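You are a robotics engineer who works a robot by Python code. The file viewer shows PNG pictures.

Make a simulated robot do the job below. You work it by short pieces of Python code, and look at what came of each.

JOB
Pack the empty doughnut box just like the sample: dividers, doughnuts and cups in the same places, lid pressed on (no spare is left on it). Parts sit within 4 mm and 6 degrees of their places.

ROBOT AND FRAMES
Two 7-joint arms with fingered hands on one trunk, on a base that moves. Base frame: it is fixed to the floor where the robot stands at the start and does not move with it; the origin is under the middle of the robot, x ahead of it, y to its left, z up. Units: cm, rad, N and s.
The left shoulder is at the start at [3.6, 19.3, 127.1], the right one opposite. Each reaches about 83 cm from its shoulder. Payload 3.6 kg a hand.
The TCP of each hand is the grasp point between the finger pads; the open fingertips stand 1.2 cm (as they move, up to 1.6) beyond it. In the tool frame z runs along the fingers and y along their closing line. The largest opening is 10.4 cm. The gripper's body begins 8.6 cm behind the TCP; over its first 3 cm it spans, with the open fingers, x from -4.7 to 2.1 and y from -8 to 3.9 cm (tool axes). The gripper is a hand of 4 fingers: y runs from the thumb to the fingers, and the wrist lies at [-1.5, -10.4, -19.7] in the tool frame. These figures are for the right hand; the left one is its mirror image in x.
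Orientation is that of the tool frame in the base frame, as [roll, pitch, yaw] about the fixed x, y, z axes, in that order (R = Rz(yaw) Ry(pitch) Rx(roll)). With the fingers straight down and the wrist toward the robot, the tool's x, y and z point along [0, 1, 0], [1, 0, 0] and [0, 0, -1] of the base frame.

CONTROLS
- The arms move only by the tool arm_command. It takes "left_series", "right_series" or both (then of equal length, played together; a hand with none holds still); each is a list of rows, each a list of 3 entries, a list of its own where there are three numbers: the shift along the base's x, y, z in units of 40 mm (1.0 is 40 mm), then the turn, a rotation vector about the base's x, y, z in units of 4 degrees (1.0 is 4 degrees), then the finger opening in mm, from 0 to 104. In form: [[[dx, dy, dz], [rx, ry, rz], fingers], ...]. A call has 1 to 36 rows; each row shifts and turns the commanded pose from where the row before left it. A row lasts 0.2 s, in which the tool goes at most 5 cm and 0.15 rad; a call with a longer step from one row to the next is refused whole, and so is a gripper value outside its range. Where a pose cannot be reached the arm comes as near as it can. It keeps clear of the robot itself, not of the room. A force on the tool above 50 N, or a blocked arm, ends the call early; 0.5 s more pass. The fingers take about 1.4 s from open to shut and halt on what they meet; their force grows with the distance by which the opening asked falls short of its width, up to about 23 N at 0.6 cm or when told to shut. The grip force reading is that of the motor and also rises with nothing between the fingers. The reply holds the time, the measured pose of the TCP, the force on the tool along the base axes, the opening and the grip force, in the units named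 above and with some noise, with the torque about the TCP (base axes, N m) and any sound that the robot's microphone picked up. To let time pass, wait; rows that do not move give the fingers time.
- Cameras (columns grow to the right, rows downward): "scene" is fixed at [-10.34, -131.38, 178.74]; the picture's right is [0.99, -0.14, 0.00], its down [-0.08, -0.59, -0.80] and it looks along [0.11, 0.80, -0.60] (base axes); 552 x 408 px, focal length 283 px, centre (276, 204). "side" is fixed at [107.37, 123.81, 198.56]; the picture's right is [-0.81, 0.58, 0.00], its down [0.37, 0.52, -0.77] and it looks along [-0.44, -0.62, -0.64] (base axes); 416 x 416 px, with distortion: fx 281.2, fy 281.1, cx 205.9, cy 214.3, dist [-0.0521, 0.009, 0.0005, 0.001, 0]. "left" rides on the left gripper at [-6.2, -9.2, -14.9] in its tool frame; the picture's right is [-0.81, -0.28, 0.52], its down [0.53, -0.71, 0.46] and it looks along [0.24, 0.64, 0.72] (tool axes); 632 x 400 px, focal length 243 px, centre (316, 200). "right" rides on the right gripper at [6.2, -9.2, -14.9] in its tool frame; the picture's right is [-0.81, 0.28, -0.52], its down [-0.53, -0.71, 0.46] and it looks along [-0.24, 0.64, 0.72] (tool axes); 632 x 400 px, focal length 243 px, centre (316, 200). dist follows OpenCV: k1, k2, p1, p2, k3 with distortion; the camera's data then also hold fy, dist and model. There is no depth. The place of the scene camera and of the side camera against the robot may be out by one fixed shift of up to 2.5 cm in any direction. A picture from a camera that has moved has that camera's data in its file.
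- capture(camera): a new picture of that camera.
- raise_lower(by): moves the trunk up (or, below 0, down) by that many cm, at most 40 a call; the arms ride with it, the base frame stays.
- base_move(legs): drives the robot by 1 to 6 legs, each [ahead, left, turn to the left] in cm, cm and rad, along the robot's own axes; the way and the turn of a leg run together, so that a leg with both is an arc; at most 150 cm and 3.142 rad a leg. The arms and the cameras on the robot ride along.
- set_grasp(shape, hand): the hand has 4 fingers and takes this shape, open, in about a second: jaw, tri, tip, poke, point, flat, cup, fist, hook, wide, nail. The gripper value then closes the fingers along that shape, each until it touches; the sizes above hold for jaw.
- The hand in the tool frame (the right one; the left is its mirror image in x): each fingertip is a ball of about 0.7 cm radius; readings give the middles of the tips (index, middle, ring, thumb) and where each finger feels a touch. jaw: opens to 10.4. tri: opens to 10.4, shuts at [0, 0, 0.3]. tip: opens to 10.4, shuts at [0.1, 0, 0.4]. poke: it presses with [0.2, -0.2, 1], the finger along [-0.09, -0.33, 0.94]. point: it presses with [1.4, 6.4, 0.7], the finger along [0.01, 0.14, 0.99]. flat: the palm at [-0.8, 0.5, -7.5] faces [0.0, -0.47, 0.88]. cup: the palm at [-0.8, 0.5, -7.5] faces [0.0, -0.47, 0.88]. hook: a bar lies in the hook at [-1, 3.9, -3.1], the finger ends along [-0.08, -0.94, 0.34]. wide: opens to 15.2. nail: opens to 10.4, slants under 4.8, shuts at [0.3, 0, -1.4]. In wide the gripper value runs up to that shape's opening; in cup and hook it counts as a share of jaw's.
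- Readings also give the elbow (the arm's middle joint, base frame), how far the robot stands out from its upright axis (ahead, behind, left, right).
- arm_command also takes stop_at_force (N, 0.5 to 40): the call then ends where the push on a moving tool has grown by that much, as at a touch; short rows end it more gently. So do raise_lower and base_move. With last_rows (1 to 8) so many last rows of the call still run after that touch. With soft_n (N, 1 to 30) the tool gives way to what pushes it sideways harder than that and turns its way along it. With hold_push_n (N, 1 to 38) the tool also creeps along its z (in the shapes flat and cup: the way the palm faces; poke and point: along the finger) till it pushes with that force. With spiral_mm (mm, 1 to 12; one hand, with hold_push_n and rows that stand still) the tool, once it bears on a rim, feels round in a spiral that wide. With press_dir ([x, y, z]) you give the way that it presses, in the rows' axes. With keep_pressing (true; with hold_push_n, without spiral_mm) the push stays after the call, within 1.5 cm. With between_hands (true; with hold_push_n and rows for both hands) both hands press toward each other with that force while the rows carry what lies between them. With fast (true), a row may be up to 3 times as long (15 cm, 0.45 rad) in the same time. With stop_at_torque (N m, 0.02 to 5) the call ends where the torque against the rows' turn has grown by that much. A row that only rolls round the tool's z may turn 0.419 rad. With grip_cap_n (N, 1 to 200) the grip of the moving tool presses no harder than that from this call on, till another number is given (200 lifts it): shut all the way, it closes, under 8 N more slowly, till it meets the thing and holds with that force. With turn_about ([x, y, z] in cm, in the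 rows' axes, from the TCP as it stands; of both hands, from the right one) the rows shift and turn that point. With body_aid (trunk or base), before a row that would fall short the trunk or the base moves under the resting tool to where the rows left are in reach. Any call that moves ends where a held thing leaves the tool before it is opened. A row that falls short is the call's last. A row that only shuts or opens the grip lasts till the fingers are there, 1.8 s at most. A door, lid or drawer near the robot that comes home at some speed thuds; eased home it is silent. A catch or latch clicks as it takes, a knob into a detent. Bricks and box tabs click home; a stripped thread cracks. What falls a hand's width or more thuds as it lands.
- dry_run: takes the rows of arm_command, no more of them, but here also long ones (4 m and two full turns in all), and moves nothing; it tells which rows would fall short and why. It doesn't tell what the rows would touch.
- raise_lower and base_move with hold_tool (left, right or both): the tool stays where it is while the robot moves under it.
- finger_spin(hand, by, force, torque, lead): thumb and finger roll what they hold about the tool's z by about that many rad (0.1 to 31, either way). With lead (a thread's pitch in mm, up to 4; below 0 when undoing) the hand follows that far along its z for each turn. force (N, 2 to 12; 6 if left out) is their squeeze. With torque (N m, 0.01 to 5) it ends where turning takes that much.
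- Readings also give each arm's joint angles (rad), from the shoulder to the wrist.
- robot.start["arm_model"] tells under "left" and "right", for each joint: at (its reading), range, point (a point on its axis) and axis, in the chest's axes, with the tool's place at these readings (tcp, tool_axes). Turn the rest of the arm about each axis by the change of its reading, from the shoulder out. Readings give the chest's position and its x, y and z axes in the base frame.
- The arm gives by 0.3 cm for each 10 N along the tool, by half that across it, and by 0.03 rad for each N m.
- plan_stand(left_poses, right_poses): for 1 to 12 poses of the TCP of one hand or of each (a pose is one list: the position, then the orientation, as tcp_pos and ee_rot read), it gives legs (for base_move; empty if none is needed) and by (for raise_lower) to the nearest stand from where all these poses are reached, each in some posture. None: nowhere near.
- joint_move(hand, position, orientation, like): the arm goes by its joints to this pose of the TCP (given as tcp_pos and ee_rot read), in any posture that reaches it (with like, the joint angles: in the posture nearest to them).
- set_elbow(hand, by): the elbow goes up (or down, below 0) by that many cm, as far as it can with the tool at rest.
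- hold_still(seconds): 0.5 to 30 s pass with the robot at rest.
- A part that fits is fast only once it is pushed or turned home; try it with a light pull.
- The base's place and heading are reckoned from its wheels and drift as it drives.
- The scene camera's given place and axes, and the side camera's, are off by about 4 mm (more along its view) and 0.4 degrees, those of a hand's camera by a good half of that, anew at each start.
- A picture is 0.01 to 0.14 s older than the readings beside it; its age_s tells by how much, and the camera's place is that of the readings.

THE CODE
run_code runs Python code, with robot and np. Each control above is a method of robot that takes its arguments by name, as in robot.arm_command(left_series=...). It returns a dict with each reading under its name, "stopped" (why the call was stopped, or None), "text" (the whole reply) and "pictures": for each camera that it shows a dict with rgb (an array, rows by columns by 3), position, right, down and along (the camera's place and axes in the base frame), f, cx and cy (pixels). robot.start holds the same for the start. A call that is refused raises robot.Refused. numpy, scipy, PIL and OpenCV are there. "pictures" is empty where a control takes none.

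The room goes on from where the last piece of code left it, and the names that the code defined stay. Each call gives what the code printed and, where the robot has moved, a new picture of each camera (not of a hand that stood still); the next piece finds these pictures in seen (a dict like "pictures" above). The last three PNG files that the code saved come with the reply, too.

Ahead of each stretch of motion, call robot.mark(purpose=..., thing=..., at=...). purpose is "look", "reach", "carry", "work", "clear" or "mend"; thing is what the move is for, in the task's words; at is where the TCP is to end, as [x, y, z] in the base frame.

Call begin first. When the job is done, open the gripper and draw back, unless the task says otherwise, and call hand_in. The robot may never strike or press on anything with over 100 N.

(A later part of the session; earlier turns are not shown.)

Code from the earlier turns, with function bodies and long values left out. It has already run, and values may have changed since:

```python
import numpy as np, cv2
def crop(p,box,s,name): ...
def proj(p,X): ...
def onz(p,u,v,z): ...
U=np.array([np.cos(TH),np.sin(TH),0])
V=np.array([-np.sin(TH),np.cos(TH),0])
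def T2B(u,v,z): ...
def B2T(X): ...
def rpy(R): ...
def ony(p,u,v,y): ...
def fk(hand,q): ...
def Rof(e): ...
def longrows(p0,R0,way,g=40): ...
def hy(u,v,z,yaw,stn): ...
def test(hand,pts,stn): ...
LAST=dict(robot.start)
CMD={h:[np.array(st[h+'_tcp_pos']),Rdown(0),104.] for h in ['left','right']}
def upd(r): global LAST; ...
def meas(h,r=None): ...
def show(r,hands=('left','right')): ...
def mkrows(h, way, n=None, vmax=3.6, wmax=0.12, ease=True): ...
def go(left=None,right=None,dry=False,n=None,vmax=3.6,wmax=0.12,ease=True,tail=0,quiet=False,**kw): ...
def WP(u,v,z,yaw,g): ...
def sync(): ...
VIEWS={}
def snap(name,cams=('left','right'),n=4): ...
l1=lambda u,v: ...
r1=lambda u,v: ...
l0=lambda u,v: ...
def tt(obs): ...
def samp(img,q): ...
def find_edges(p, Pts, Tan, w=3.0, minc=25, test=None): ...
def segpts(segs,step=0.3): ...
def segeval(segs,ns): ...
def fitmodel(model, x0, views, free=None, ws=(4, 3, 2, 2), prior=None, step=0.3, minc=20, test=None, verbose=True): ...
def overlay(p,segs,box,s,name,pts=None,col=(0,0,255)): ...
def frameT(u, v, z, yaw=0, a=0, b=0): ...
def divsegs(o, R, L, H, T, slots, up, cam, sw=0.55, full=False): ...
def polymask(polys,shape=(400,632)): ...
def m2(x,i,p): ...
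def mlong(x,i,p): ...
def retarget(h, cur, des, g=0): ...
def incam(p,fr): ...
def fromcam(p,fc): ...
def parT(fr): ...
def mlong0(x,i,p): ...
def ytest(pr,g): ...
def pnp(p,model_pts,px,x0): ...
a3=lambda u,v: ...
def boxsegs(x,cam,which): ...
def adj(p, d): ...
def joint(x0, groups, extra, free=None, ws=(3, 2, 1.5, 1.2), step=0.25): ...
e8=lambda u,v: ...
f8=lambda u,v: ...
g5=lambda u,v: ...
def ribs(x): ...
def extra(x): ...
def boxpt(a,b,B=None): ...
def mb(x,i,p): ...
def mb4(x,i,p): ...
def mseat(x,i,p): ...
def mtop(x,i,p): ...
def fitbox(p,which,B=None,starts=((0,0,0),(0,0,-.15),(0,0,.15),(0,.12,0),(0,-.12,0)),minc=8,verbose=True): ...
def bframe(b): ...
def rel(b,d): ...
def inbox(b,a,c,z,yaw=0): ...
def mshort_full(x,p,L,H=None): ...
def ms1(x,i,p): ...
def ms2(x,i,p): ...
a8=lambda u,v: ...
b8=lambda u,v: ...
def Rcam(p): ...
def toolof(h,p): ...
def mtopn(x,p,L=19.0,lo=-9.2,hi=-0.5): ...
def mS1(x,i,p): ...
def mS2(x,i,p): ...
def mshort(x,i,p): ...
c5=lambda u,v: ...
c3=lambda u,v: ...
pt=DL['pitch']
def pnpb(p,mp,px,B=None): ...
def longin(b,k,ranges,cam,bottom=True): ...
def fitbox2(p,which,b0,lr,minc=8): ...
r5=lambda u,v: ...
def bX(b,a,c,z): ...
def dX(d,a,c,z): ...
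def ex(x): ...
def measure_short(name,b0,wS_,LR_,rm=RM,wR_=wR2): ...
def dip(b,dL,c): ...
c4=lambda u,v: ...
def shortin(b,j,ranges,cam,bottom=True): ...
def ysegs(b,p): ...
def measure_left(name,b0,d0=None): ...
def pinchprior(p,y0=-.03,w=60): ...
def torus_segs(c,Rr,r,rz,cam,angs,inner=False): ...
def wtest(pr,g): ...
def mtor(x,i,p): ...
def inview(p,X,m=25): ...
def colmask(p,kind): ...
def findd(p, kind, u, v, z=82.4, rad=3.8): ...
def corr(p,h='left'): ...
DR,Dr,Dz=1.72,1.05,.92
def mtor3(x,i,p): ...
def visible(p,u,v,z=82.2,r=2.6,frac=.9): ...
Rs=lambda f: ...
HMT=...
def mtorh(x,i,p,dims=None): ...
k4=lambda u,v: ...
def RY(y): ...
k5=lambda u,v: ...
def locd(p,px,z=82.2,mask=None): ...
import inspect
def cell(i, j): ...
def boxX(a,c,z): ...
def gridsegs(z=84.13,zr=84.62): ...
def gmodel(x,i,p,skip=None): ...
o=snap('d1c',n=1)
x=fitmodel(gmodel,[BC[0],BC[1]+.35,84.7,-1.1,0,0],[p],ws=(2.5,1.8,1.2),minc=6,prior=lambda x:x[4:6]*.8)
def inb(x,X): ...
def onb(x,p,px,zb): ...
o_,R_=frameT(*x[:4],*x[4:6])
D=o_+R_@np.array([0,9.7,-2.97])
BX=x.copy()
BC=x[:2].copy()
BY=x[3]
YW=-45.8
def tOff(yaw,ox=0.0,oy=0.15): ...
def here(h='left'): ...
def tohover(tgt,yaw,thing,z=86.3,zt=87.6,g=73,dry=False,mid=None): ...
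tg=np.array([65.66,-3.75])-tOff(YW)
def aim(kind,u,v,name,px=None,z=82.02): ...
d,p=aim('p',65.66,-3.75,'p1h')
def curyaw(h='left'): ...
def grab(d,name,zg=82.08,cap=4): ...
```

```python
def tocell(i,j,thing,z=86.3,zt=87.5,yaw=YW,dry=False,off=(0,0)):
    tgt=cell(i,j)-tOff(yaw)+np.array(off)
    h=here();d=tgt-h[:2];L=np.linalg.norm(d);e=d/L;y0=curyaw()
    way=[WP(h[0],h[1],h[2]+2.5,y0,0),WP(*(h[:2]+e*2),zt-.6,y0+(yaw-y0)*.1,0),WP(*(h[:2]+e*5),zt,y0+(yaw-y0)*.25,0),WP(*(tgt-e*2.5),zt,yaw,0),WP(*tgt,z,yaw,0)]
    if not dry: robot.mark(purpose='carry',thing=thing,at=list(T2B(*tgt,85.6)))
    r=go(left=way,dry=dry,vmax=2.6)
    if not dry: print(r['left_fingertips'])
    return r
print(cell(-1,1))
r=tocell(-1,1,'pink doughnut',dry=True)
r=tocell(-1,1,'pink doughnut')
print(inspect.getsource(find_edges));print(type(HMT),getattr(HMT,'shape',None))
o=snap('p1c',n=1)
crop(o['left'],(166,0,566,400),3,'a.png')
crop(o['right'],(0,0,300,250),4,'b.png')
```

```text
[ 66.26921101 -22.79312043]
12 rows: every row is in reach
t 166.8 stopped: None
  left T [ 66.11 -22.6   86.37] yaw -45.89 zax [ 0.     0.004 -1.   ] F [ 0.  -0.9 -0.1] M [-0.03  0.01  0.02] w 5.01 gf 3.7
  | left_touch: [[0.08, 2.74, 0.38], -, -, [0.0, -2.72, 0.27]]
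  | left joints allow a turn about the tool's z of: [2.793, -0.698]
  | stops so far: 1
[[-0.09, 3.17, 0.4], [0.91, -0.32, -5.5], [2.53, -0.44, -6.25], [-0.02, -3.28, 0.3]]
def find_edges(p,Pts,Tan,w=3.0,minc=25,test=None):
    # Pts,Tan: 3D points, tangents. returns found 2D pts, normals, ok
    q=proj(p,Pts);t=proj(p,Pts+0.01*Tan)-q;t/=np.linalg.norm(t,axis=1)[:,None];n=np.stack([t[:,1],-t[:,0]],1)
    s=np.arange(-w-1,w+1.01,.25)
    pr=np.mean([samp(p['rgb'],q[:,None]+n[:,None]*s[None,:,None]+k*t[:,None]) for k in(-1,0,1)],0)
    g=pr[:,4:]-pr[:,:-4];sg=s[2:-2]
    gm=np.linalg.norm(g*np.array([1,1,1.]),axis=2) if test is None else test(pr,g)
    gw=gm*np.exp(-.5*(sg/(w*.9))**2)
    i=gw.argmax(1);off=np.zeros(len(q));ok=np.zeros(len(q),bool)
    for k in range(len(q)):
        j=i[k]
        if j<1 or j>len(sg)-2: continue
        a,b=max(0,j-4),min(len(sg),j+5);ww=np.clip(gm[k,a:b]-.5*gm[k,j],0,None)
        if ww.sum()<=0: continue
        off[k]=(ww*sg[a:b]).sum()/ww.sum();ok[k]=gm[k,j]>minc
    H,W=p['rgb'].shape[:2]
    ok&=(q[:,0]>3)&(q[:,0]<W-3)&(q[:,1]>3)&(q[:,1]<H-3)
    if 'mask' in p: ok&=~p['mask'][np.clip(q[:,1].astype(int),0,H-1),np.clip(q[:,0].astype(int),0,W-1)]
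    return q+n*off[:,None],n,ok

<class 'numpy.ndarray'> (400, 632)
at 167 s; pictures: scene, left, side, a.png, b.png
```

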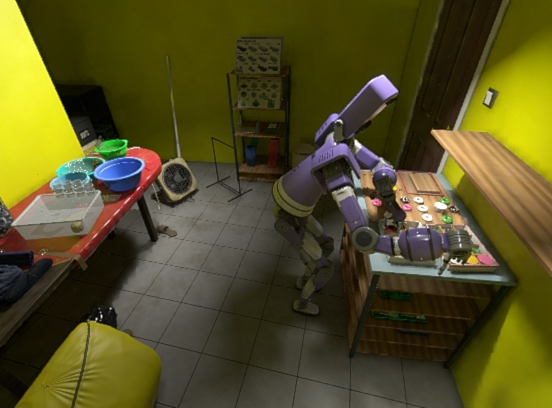

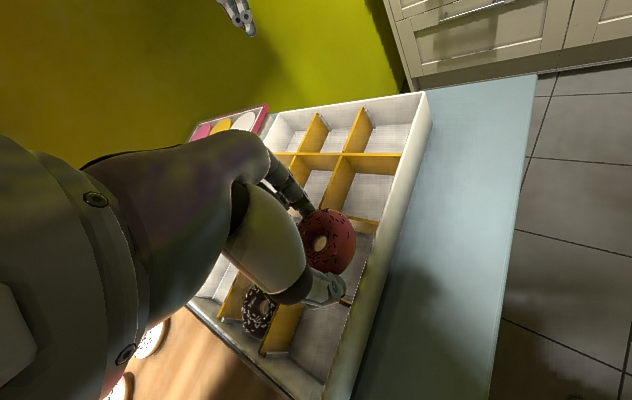

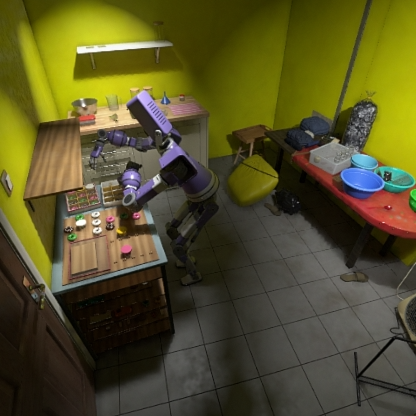

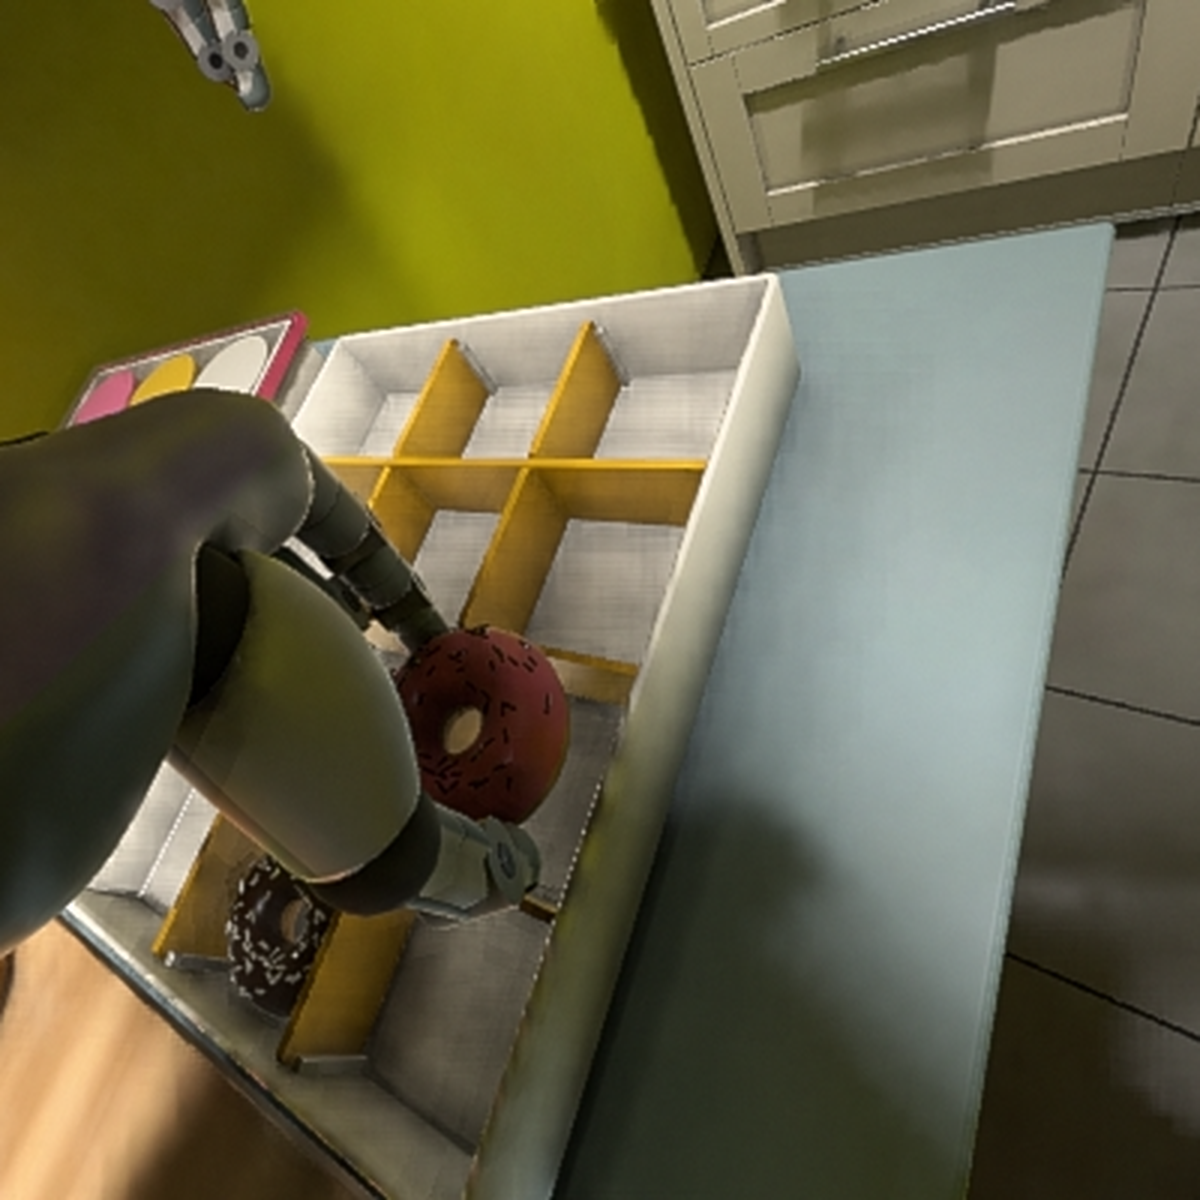

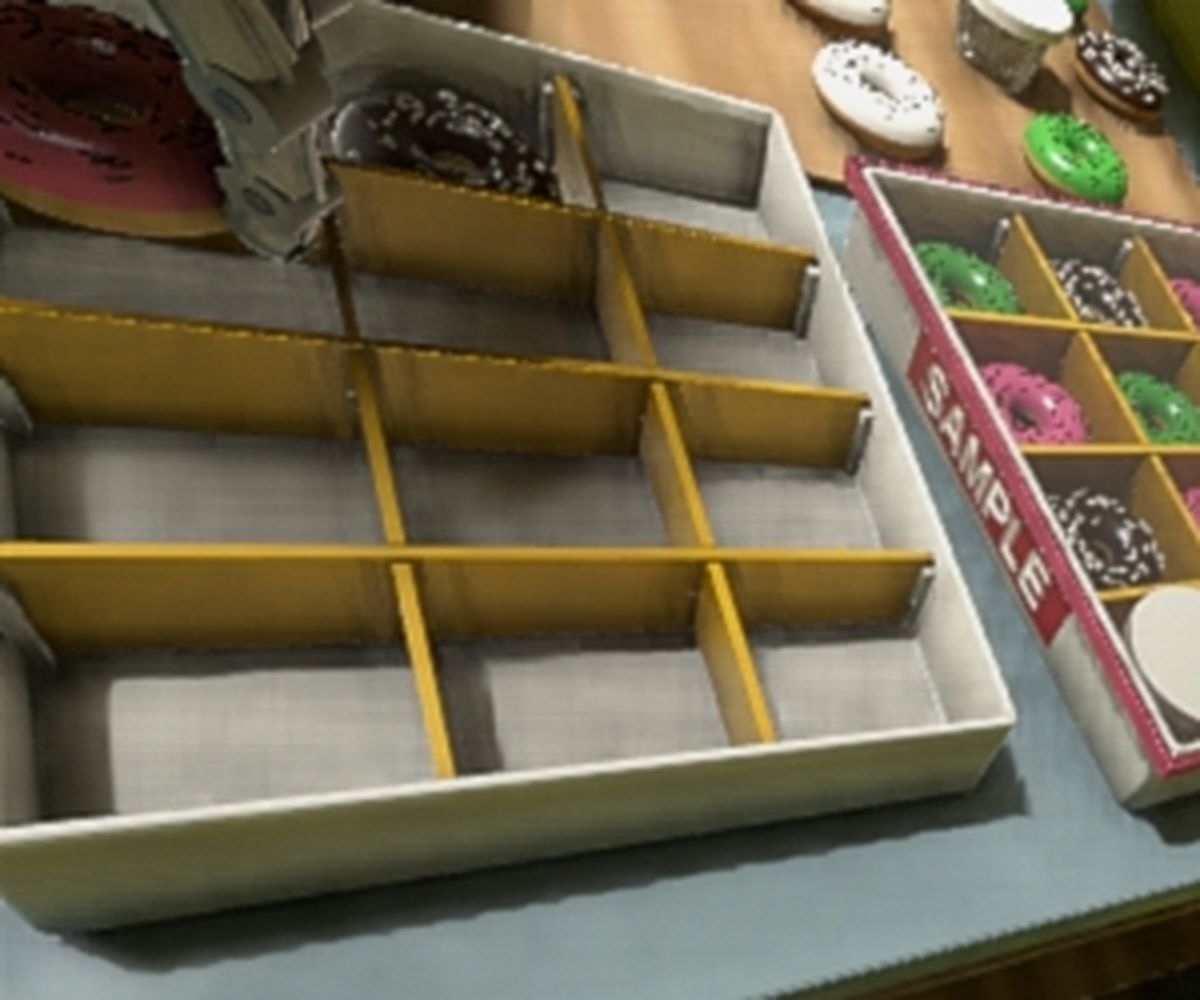

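```python
m=np.zeros((400,632),np.uint8)
cv2.fillPoly(m,[np.array([(0,125),(80,155),(150,142),(235,124),(268,140),(300,175),(322,203),(352,210),(364,240),(356,275),(354,300),(320,316),(275,308),(225,262),(190,310),(140,345),(105,400),(0,400)])],1)
HMD=m>0
def gsegs(x,cam):
    o_,R_=frameT(*x[:4],*x[4:6]);X=lambda a,c,z:o_+R_@np.array([a,c,z]);cb=R_.T@(cam-o_)
    w,l=19.87/2,26.27/2;tw=.25;hw=.125;S=[]
    A=[-w+tw,-pt/2,pt/2,w-tw];C=[-l+tw,-pt,0,pt,l-tw]
    for a,zz,ht in((-w+hw,0,hw),(-pt/2,-.5,.12),(pt/2,-.5,.12),(w-hw,0,hw)):
        aa=a+ht*np.sign(a-cb[0])
        for k in range(4): S.append((X(aa,C[k]+.8,zz),X(aa,C[k+1]-.8,zz)))
    for c,zz,ht in((-l+hw,0,hw),(-pt,-.5,.12),(0,-.5,.12),(pt,-.5,.12),(l-hw,0,hw)):
        cc=c+ht*np.sign(c-cb[1])
        for k in range(3): S.append((X(A[k]+.8,cc,zz),X(A[k+1]-.8,cc,zz)))
    return S
def gfit(p0,x0=None,mask=HMD,name='a.png',box=None,s=3,cor=True,starts=((0,0,0),(.15,0,0),(-.15,0,0),(0,.15,0),(0,-.15,0),(0,0,.15),(0,0,-.15))):
    p=corr(p0) if cor else dict(p0)
    if mask is not None: p['mask']=mask
    x0=BX if x0 is None else x0;best=None
    mdl=lambda x,i,p:gsegs(x,p['position'])
    for s_ in starts:
        xs=np.array(x0,float);xs[:3]+=s_;xs[4:6]=0
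        x=fitmodel(mdl,xs,[p],ws=(2.0,1.5,1.2),minc=6,prior=lambda x:x[4:6]*1.5,verbose=False)
        S_=mdl(x,0,p);Pp,Tt=segeval(S_,segpts(S_));f,n,ok=find_edges(p,Pp,Tt,1.2,6);rr=abs(((proj(p,Pp)-f)*n).sum(1))
        sc=((rr<.3)&ok).sum()
        if best is None or sc>best[0]: best=(sc,x,ok.sum())
    x=best[1];print('box',x.round(3),'inl',best[0],'/',best[2])
    if name:
        S_=mdl(x,0,p);q=proj(p,np.array([s_[0] for s_ in S_]))
        if box is None: box=(int(max(0,q[:,0].min()-20)),int(max(0,q[:,1].min()-20)),int(min(632,q[:,0].max()+20)),int(min(400,q[:,1].max()+20)))
        overlay(p,S_,box,s,name)
    return x,p
def holepx(p,px0=(320.5,242.2),dz=0.12,mask=None):
    # fit of the held doughnut, tool frame
    t,R=toolof('left',p);pc=corr(p)
    if mask is not None: pc['mask']=mask
    zz=(t+R@np.array([0,0,dz]))[2];c0=B2T(onz(pc,*px0,zz))
    x=fitmodel(mtorh,[c0[0],c0[1],zz,DR,Dr,Dz],[pc],free=[0,1],ws=(2,1.5,1.2),step=.2,minc=10,verbose=False)
    D=T2B(*x[:3]);print('held doughnut, tool',(R.T@(D-t)).round(2),'px',proj(pc,D).round(1));return D
m=np.zeros((400,632),np.uint8)
cv2.fillPoly(m,[np.array([(0,125),(235,124),(268,140),(300,175),(322,208),(303,222),(310,262),(350,272),(354,300),(320,316),(275,308),(105,400),(0,400)])],1);HMH=m>0
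x,p=gfit(o['left'],s=4)
D=holepx(o['left'],mask=HMH);print(inb(x,D).round(2),'want',-6.47,3.235)
t,R=toolof('left',o['left']);print(inb(x,t).round(2))
```

```text
box [ 72.56  -26.011  84.899  -0.917   0.082   0.067] inl 230 / 274
held doughnut, tool [0.03 0.15 0.12] px [320.5 243.1]
[-6.4   3.17  1.56] want -6.47 3.235
[-6.53  3.25  1.68]
at 167 s; pictures: a.png
```

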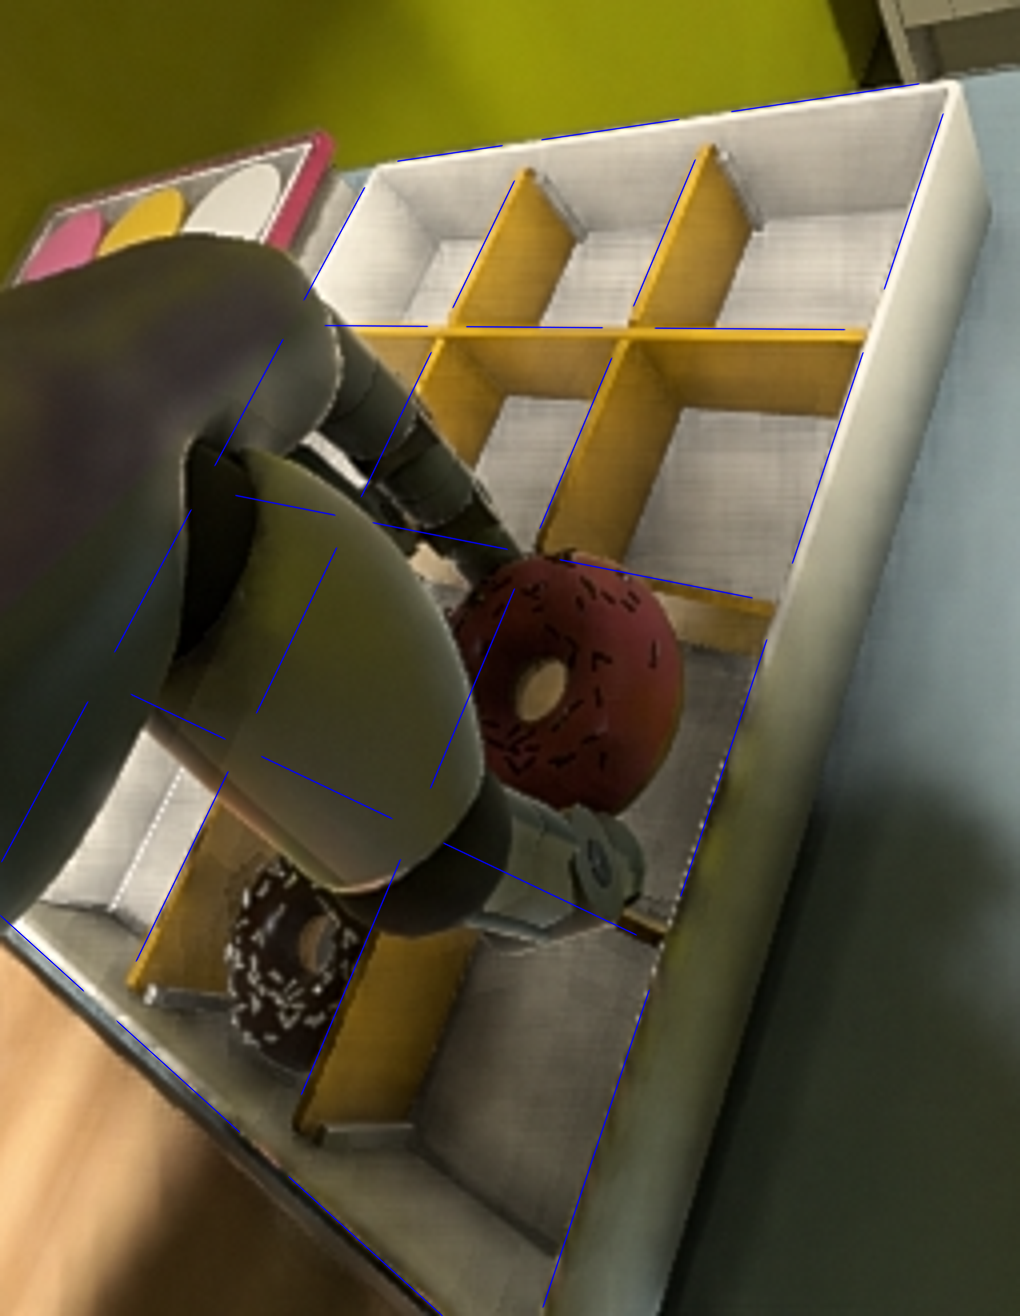

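```python
def want(i,j): return np.array([i*6.47,(1.5-j)*6.47])
def release(i,j,x,D,name,thing,z=85.55,g=56,bias=(0,0),px=True):
    e=want(i,j)+np.array(bias)-inb(x,D)[:2];y=np.radians(x[3]);e=np.array([e[0]*np.cos(y)-e[1]*np.sin(y),e[0]*np.sin(y)+e[1]*np.cos(y)])
    tg=here()[:2]+e;yaw=curyaw();print('shift',e.round(2))
    r=go(left=[WP(*tg,z,yaw,0)],vmax=0.45,stop_at_force=2,quiet=True)
    if r['stopped']: show(r,['left']);return r,None
    robot.mark(purpose='clear',thing=thing,at=list(T2B(*tg,z)))
    r=upd(robot.arm_command(left_series=[[[0,0,0],[0,0,0],g]]));CMD['left'][2]=g
    show(r,['left']);print(r['left_fingertips'])
    o=snap(name,n=1)
    x2,p=gfit(o['left'],x,mask=HMD,name=None)
    p['mask']=HMO
    o_,R_=frameT(*x2[:4],*x2[4:6]);Dn=B2T(o_+R_@np.r_[want(i,j),-2.97])
    y_=fitmodel(mtorh,[*Dn,DR,Dr,Dz],[p],free=[0,1],ws=(3,2,1.5,1.2),step=.2,minc=8,verbose=False)
    print('landed offset',(inb(x2,T2B(*y_[:3]))[:2]-want(i,j)).round(2))
    overlay(p,mtorh(y_,0,p),(280,195,400,320),8,'a.png',pts=[T2B(*Dn)])
    return r,x2
m=np.zeros((400,632),np.uint8)
cv2.fillPoly(m,[np.array([(0,125),(235,124),(268,140),(300,175),(320,208),(303,222),(310,264),(350,276),(354,300),(320,316),(275,308),(105,400),(0,400)])],1);HMO=m>0
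r,x2=release(-1,1,x,D,'p1r','pink doughnut')
```

```text
shift [-0.06  0.07]
t 169.2 stopped: None
  left T [ 66.15 -22.56  85.6 ] yaw -45.89 zax [-0.     0.003 -1.   ] F [0.4 0.  0.6] M [ 0.    0.02 -0.02] w 5.58 gf 0.1
  | left joints allow a turn about the tool's z of: [2.793, -0.698]
  | stops so far: 1
[[-0.05, 3.53, 0.38], [0.93, -0.38, -5.0], [2.51, -0.74, -5.97], [-0.07, -3.67, 0.24]]
box [ 72.587 -26.031  84.586  -1.026   0.082   0.028] inl 226 / 265
landed offset [-0.    0.17]
at 169 s; pictures: scene, left, side, a.png
```

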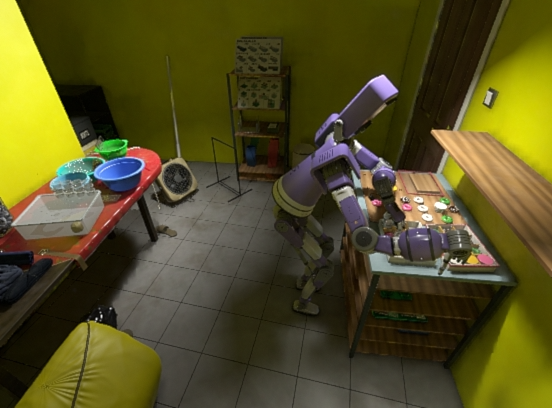

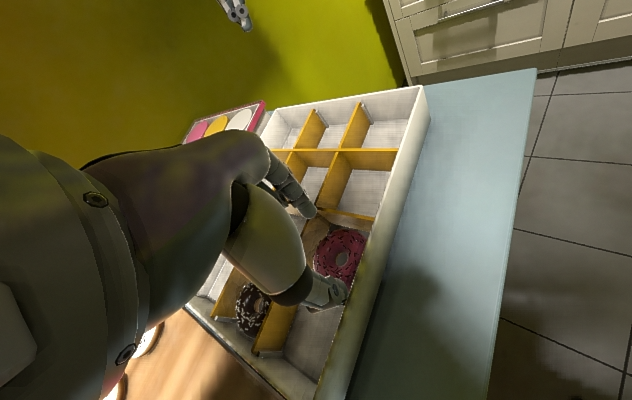

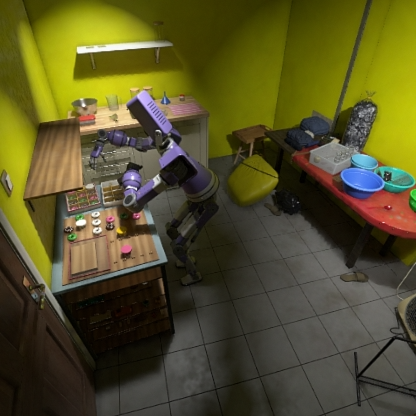

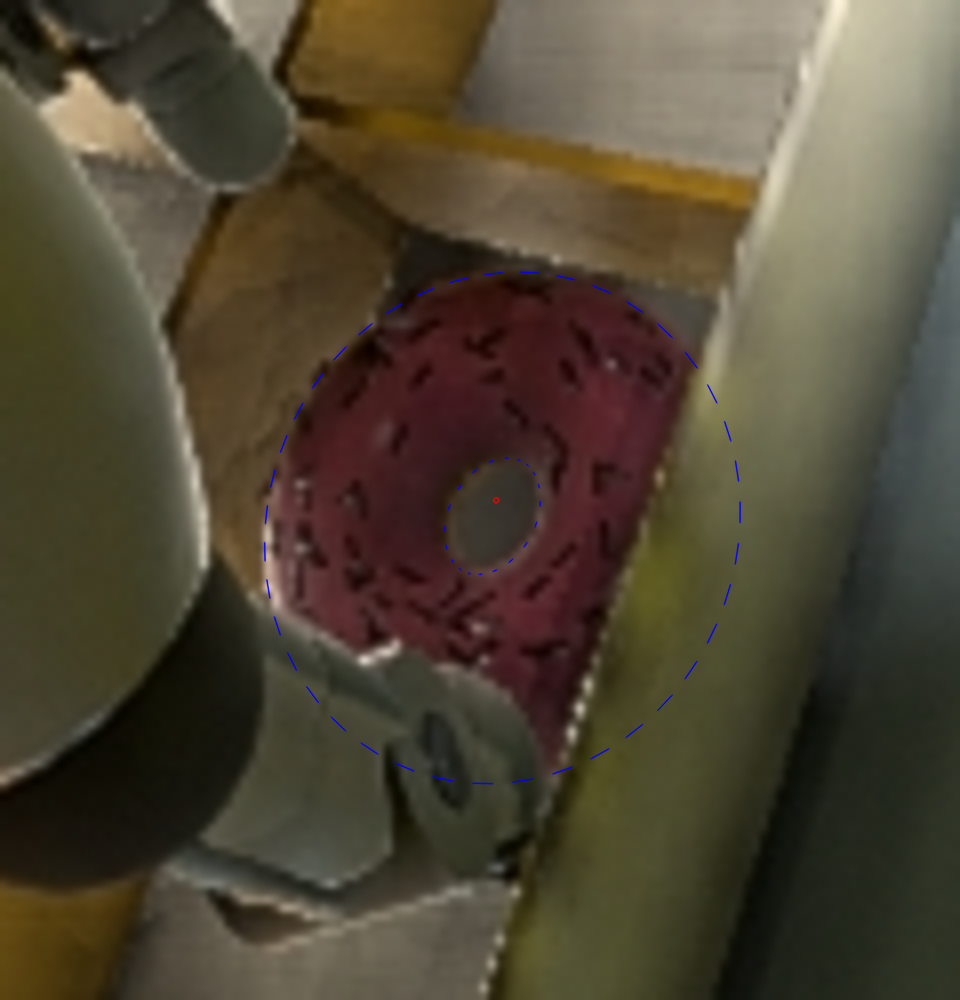

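```python
def setbox(x,w=0.6):
    global BX,BC,BY
    BX=BX*(1-w)+np.array(x)*w;BC=BX[:2].copy();BY=BX[3]
setbox((x+x2)/2,1)
pp=corr(VIEWS['p1hL']);d2=locd(pp,(314,361),82.02)
tg=d2-tOff(YW)
r=tohover(tg,YW,'pink doughnut')
d,p=aim('p',*d2,'p2h')
```

```text
n 100 med|r| 0.449 inl 0.73 sd [0.007 0.007]
[65.22  4.55 82.02] [65.205  4.485]
t 171.3 stopped: None
  left T [65.41 -4.18 87.77] yaw -45.84 zax [-0.005 -0.002 -1.   ] F [ 0.3  0.5 -0.3] M [0.01 0.01 0.  ] w 7.03 gf 0.0
  | left hand out of reach, approached as far as the arm can: row 8 (row 8: joint 4 at its end (1 is at the shoulder); short by 1.0 cm and 0.0 rad)
  | left joints allow a turn about the tool's z of: [4.189, 0.0]
  | stops so far: 1
n 48 med|r| 0.415 inl 0.73 sd [0.009 0.014]
start [64.36  4.09] fit [64.19  4.18] tcp by cam [65.35 -4.35 87.85] cmd [65.1   4.59 86.3 ]
at 171 s; pictures: scene, left, side, a.png
```

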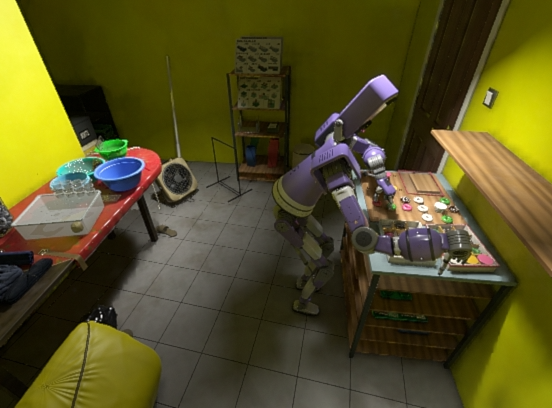

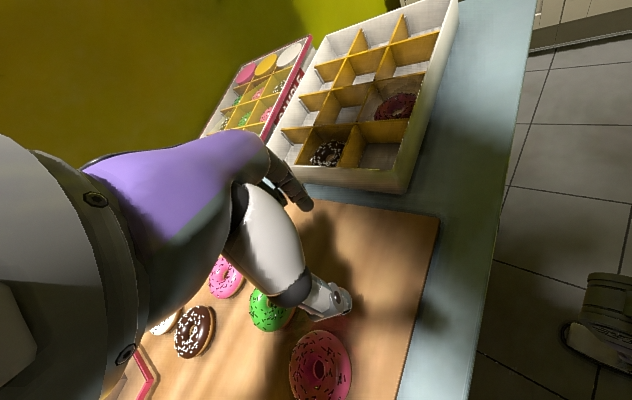

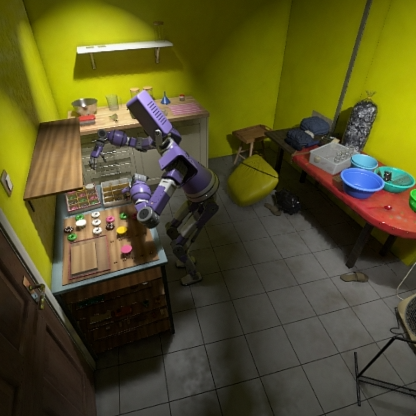

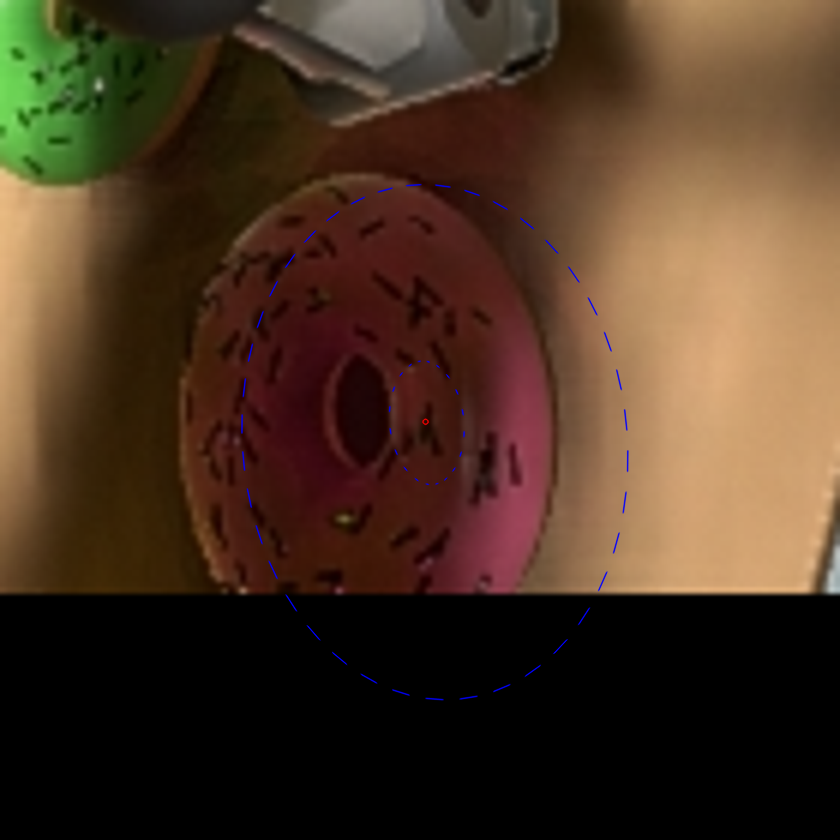

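```python
pm,Rm=meas('left');CMD['left']=[pm,RY(YW),70]
print(LAST['text'])
pp=corr(VIEWS['p2hL']);d2=locd(pp,(318.5,369),82.02)
for yw in(-55,-60,-70,-80,-90):
    tg=d2-tOff(yw)
    print(yw);go(left=[WP(*tg,86.3,yw,73),WP(*tg,82.1,yw,73)],dry=True)
```

```text
time: 171.3
left_tcp_pos: [62.25, -20.53, 87.77]
left_ee_rot: [-3.139, 0.005, 0.516]
left_wrist_force: [0.4, 0.4, -0.3]
left_moment: [0.01, 0.01, 0.0]
left_grip_width: 7.03
left_finger_force: 0.0
left_shape: tip
left_fingertips: [[0.03, 4.16, 0.49], [0.87, -0.43, -4.72], [2.51, -0.68, -5.47], [-0.01, -4.27, 0.24]]
left_joint angles: [1.424, 0.757, -1.312, 2.512, 0.628, -1.398, 0.892]
left_elbow: [66.88, 16.28, 102.05]
left hand out of reach, approached as far as the arm can: row 8 (row 8: joint 4 at its end (1 is at the shoulder); short by 1.0 cm and 0.0 rad)
right_tcp_pos: [64.86, -68.65, 92.85]
right_ee_rot: [3.14, -0.003, 2.053]
right_wrist_force: [-0.1, -0.6, -1.1]
right_moment: [-0.01, 0.01, -0.01]
right_grip_width: 10.39
right_finger_force: 0.1
right_shape: jaw
right_fingertips: [[0.64, 5.75, 0.25], [-1.03, 6.01, 0.4], [-2.78, 5.9, 0.0], [0.07, -5.91, 0.19]]
right_joint angles: [1.101, 0.962, -0.079, 1.344, 1.414, -1.569, -0.852]
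right_elbow: [33.12, -60.26, 102.87]
left joints allow a turn about the tool's z of: [4.189, 0.0]
trunk travel left (down, up): [-39.5, 14.1]
robot x, y, heading: [28.89, -11.31, -0.326]
stands out: [59.9, 26.0, 45.5, 58.4]
chest position: [33.91, -13.3, 117.16]
chest axes: [[0.8316, -0.2803, -0.4795], [0.3196, 0.9476, 0.0002], [0.4543, -0.1534, 0.8776]]
stops so far: 1
n 95 med|r| 0.269 inl 0.77 sd [0.007 0.007]
[65.19  4.52 82.02] [65.212  4.484]
-55
6 rows: left hand would fall short: row 1, 2 (row 1: joint 4 at its end (1 is at the shoulder); short by 1.7 cm and 0.017 rad; another posture of the arm reaches the last pose; with body_aid the robot looks for a place from which the rows are in reach)
-60
6 rows: left hand would fall short: row 1, 2 (row 1: joint 4 at its end (1 is at the shoulder); short by 1.6 cm and 0.035 rad; another posture of the arm reaches the last pose; with body_aid the robot looks for a place from which the rows are in reach)
-70
7 rows: left hand would fall short: row 1, 2 (row 1: joint 4 at its end (1 is at the shoulder); short by 0.9 cm and 0.017 rad; another posture of the arm reaches the last pose; with body_aid the robot looks for a place from which the rows are in reach)
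-80
9 rows: every row is in reach
-90
11 rows: every row is in reach
at 171 s; pictures: scene, side
```

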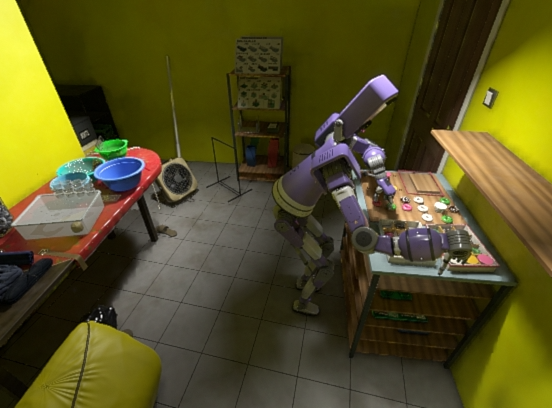

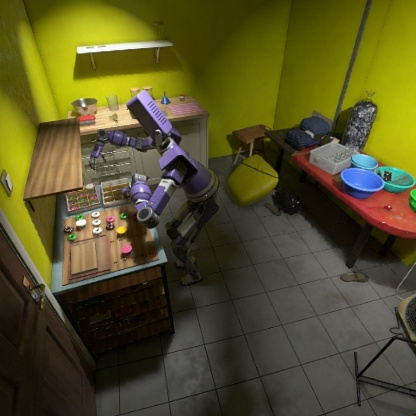

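```python
def reach_ok(**kw):
    W={h:w for h,w in kw.items() if h in('left','right')};vm=kw.get('vmax',3.6)
    N=max(len(mkrows(h,w,None,vm,0.12,True)) for h,w in W.items())
    r=robot.dry_run(**{h+'_series':mkrows(h,w,N,vm,0.12,True) for h,w in W.items()})
    ok='every row is in reach' in r['text']
    if not ok: print('DRY:',r['text'].split('\n')[0])
    return ok
_go=go
def sgo(**kw):
    if kw.get('dry'): return _go(**kw)
    if not reach_ok(**kw): raise RuntimeError('out of reach, nothing moved')
    r=_go(**kw)
    if 'out of reach' in r['text']: sync();raise RuntimeError('fell short')
    return r
go=sgo
yw=-85;tg=d2-tOff(yw)
robot.mark(purpose='reach',thing='pink doughnut',at=list(T2B(*tg,82.1)))
r=go(left=[WP(66.2,-0.5,86.7,-70,73),WP(*tg,85.8,yw,73)])
d,p=aim('p',*d2,'p2h')
```

```text
t 173.5 stopped: None
  left T [65.47  4.49 85.47] yaw -84.68 zax [-0.     0.004 -1.   ] F [ 0.5 -1.2  0. ] M [ 0.    0.   -0.05] w 7.21 gf 0.0
  | left joints allow a turn about the tool's z of: [3.491, -0.349]
  | stops so far: 1
n 118 med|r| 0.323 inl 0.9 sd [0.009 0.009]
start [64.93  4.25] fit [65.07  4.09] tcp by cam [65.35  4.22 85.49] cmd [65.2   4.63 85.8 ]
at 173 s; pictures: scene, left, side, a.png
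```

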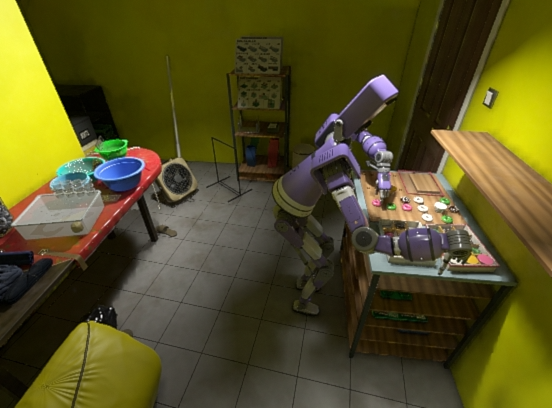

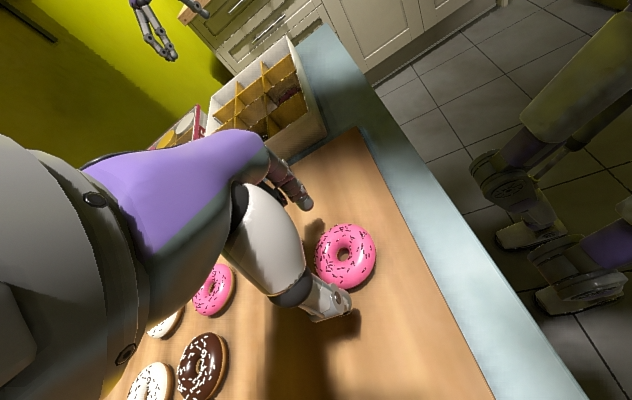

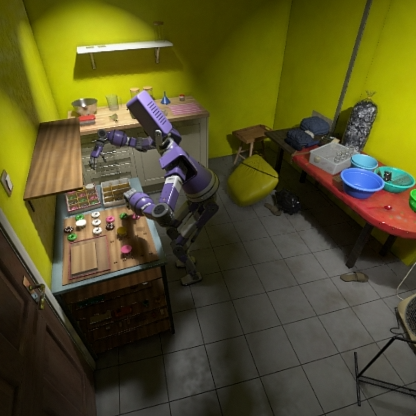

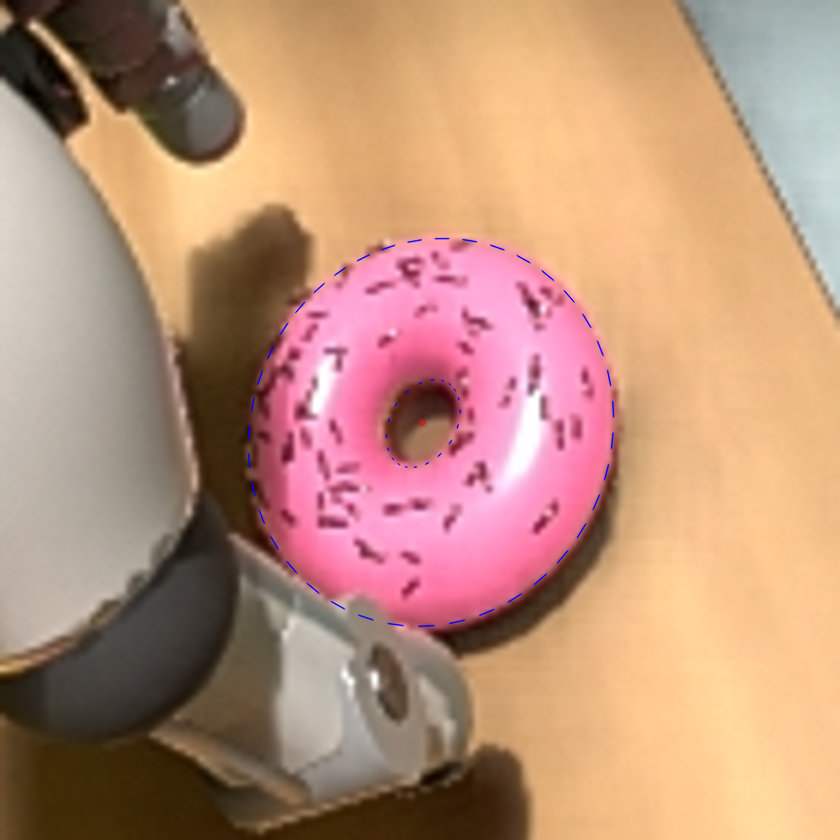

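```python
CMD['left'][0]=T2B(65.38,4.33,85.43);CMD['left'][1]=RY(-84.8)
r=grab(d,'p2h')
```

```text
target [65.09  4.36]
t 175.4 stopped: None
  left T [65.07  4.45 82.21] yaw -85.08 zax [ 0.001  0.004 -1.   ] F [-0.1  0.6 -0.1] M [-0.04 -0.02  0.  ] w 7.21 gf 0.1
  | left joints allow a turn about the tool's z of: [4.014, -0.698]
  | stops so far: 1
t 177.1 stopped: None
  left T [65.07  4.44 82.23] yaw -85.08 zax [ 0.001  0.002 -1.   ] F [-0.7 -0.4 -0.5] M [ 0.01 -0.01 -0.01] w 4.96 gf 3.5
  | left_touch: [[0.04, 2.55, 0.37], -, -, [0.05, -2.78, 0.27]]
  | left joints allow a turn about the tool's z of: [4.014, -0.698]
  | stops so far: 1
[[0.02, 3.02, 0.43], [0.83, -0.39, -5.19], [2.46, -0.84, -6.0], [-0.02, -3.48, 0.32]]
at 177 s; pictures: scene, left, side
```

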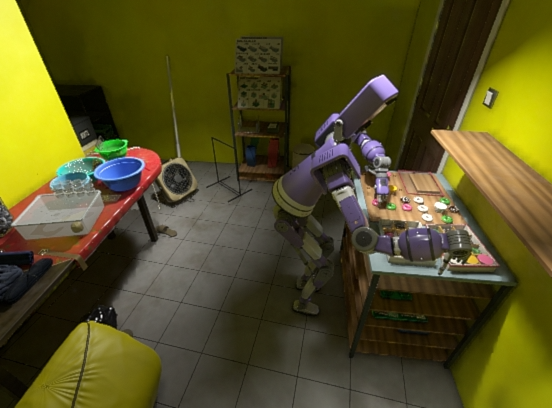

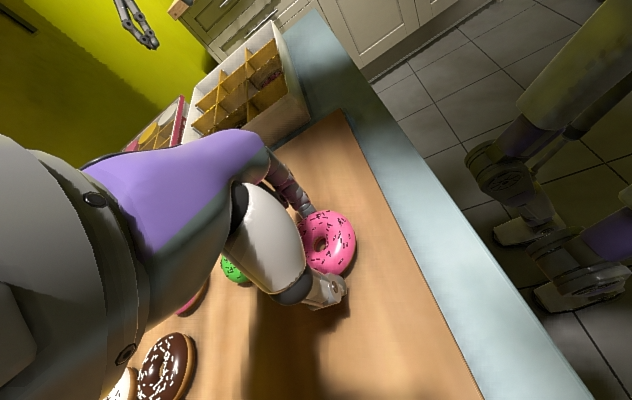

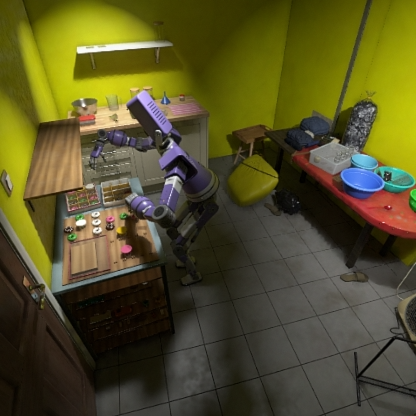

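```python
def overcell(i,j,thing,name,z=86.2,**kw):
    r=tocell(i,j,thing,z=z,**kw)
    o=snap(name,n=1)
    x,p=gfit(o['left'],s=4)
    D=holepx(o['left'],mask=HMH);t,R=toolof('left',o['left'])
    print('doughnut off',(inb(x,D)[:2]-want(i,j)).round(2),'tcp off',(inb(x,t)-np.r_[want(i,j),0]).round(2))
    return x,D
x,D=overcell(0,2,'pink doughnut','p2c',z=86.0,off=(0,-.15))
```

```text
t 181.3 stopped: None
  left T [ 72.31 -29.13  86.16] yaw -45.78 zax [-0.007 -0.    -1.   ] F [-0.1 -0.5 -0.1] M [ 0.02 -0.04  0.02] w 4.97 gf 4.1
  | left_touch: [[0.03, 2.62, 0.36], -, -, [0.07, -2.83, 0.31]]
  | left joints allow a turn about the tool's z of: [1.745, -1.047]
  | stops so far: 1
[[0.02, 3.02, 0.43], [0.88, -0.44, -5.52], [2.53, -0.64, -6.31], [-0.02, -3.48, 0.32]]
box [ 72.593 -26.054  84.597  -0.787   0.089   0.209] inl 215 / 260
held doughnut, tool [0.06 0.   0.12] px [320.7 244.8]
doughnut off [-0.25  0.21] tcp off [-0.29  0.17  1.44]
at 181 s; pictures: scene, left, side, a.png
```

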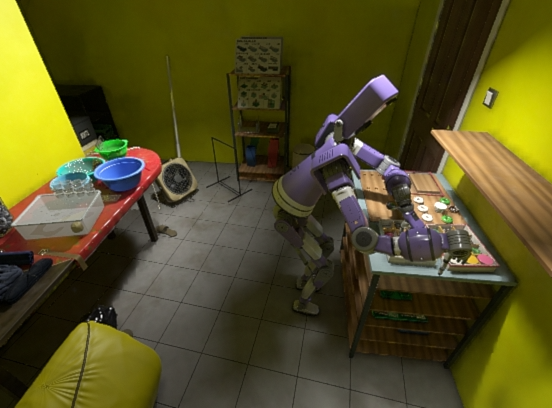

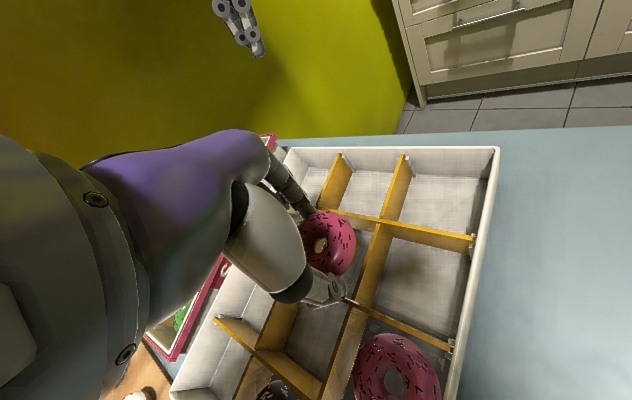

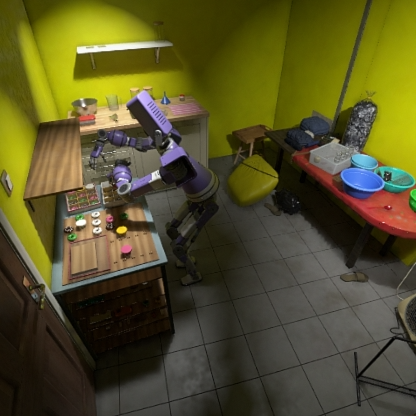

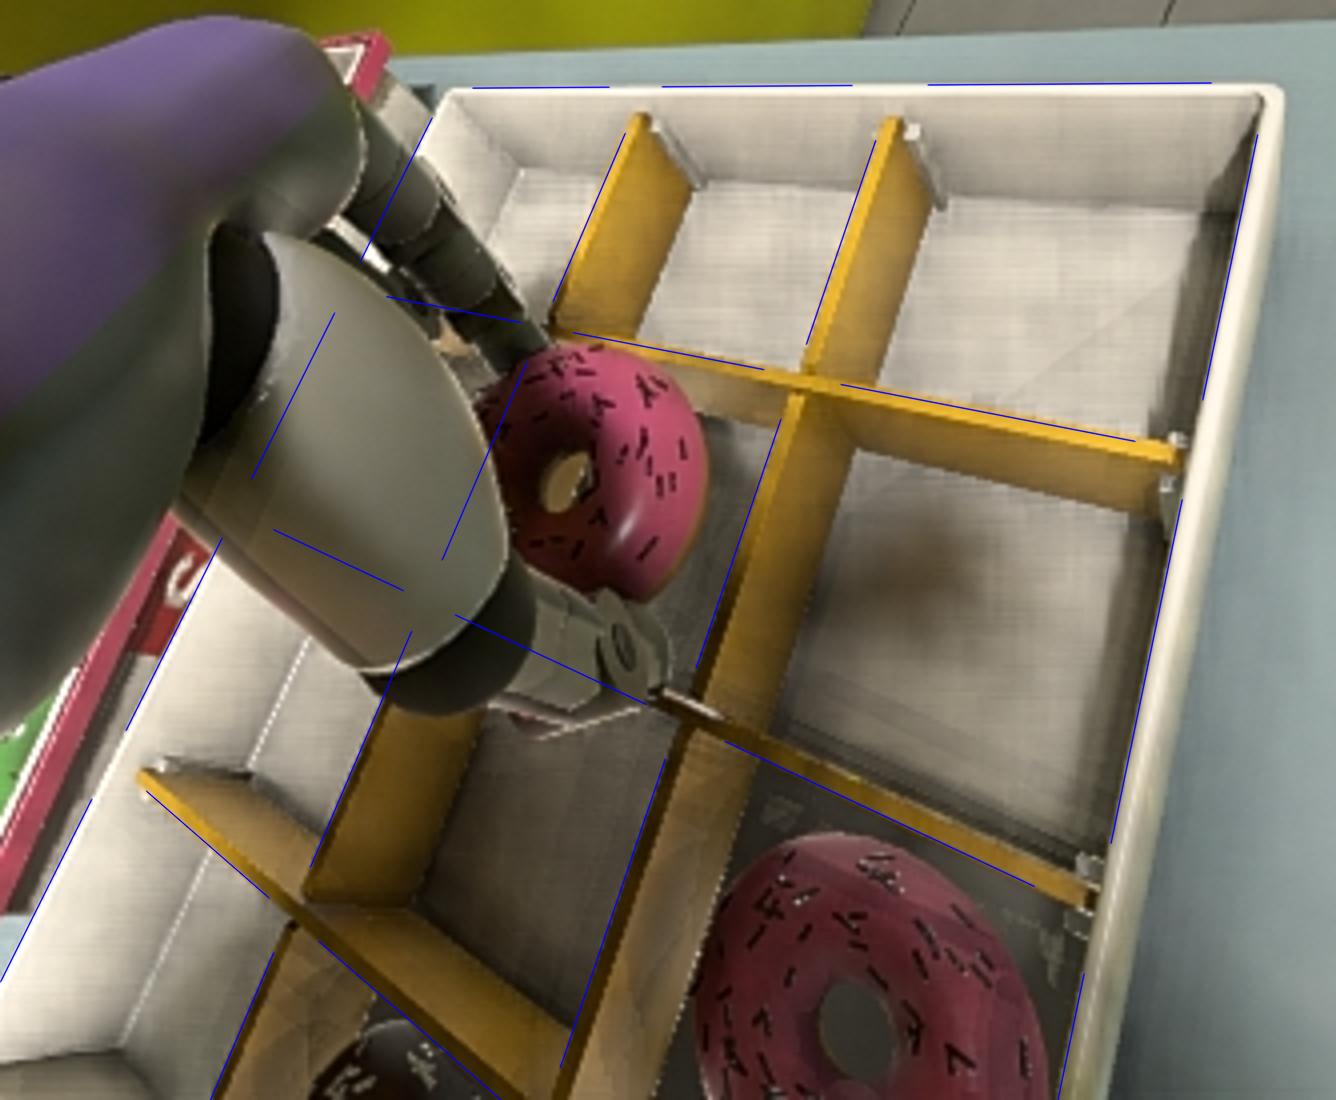

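```python
def chk(p0,x,i,j,mask=None,name=None,cor=True,zb=-2.97,ws=(3,2,1.5,1.2)):
    p=corr(p0) if cor else dict(p0)
    if mask is not None: p['mask']=mask
    o_,R_=frameT(*x[:4],*x[4:6]);Dn=B2T(o_+R_@np.r_[want(i,j),zb])
    y_=fitmodel(mtorh,[*Dn,DR,Dr,Dz],[p],free=[0,1],ws=ws,step=.2,minc=8,verbose=False)
    off=(inb(x,T2B(*y_[:3]))[:2]-want(i,j));print((i,j),'offset',off.round(2))
    if name:
        q=proj(p,T2B(*Dn)).astype(int);overlay(p,mtorh(y_,0,p),(q[0]-60,q[1]-60,q[0]+60,q[1]+60),6,name,pts=[T2B(*Dn)])
    return off
chk(VIEWS['p2cL'],x,-1,1,name='b.png')
r,x2=release(0,2,x,D,'p2r','pink doughnut',z=85.1,bias=(0,-.1))
```

```text
(-1, 1) offset [-0.11  0.13]
shift [ 0.24 -0.31]
t 183.7 stopped: None
  left T [ 72.72 -29.51  85.3 ] yaw -45.89 zax [-0.005  0.001 -1.   ] F [ 0.  0. -1.] M [ 0.    0.   -0.01] w 5.6 gf 0.0
  | left joints allow a turn about the tool's z of: [1.745, -1.047]
  | stops so far: 1
[[-0.01, 3.49, 0.47], [0.96, -0.39, -4.98], [2.51, -0.63, -5.89], [-0.04, -3.57, 0.29]]
box [ 72.74  -26.04   84.753  -0.903   0.022  -0.037] inl 199 / 251
landed offset [ 0.02 -0.1 ]
at 184 s; pictures: scene, left, side, b.png, a.png
```

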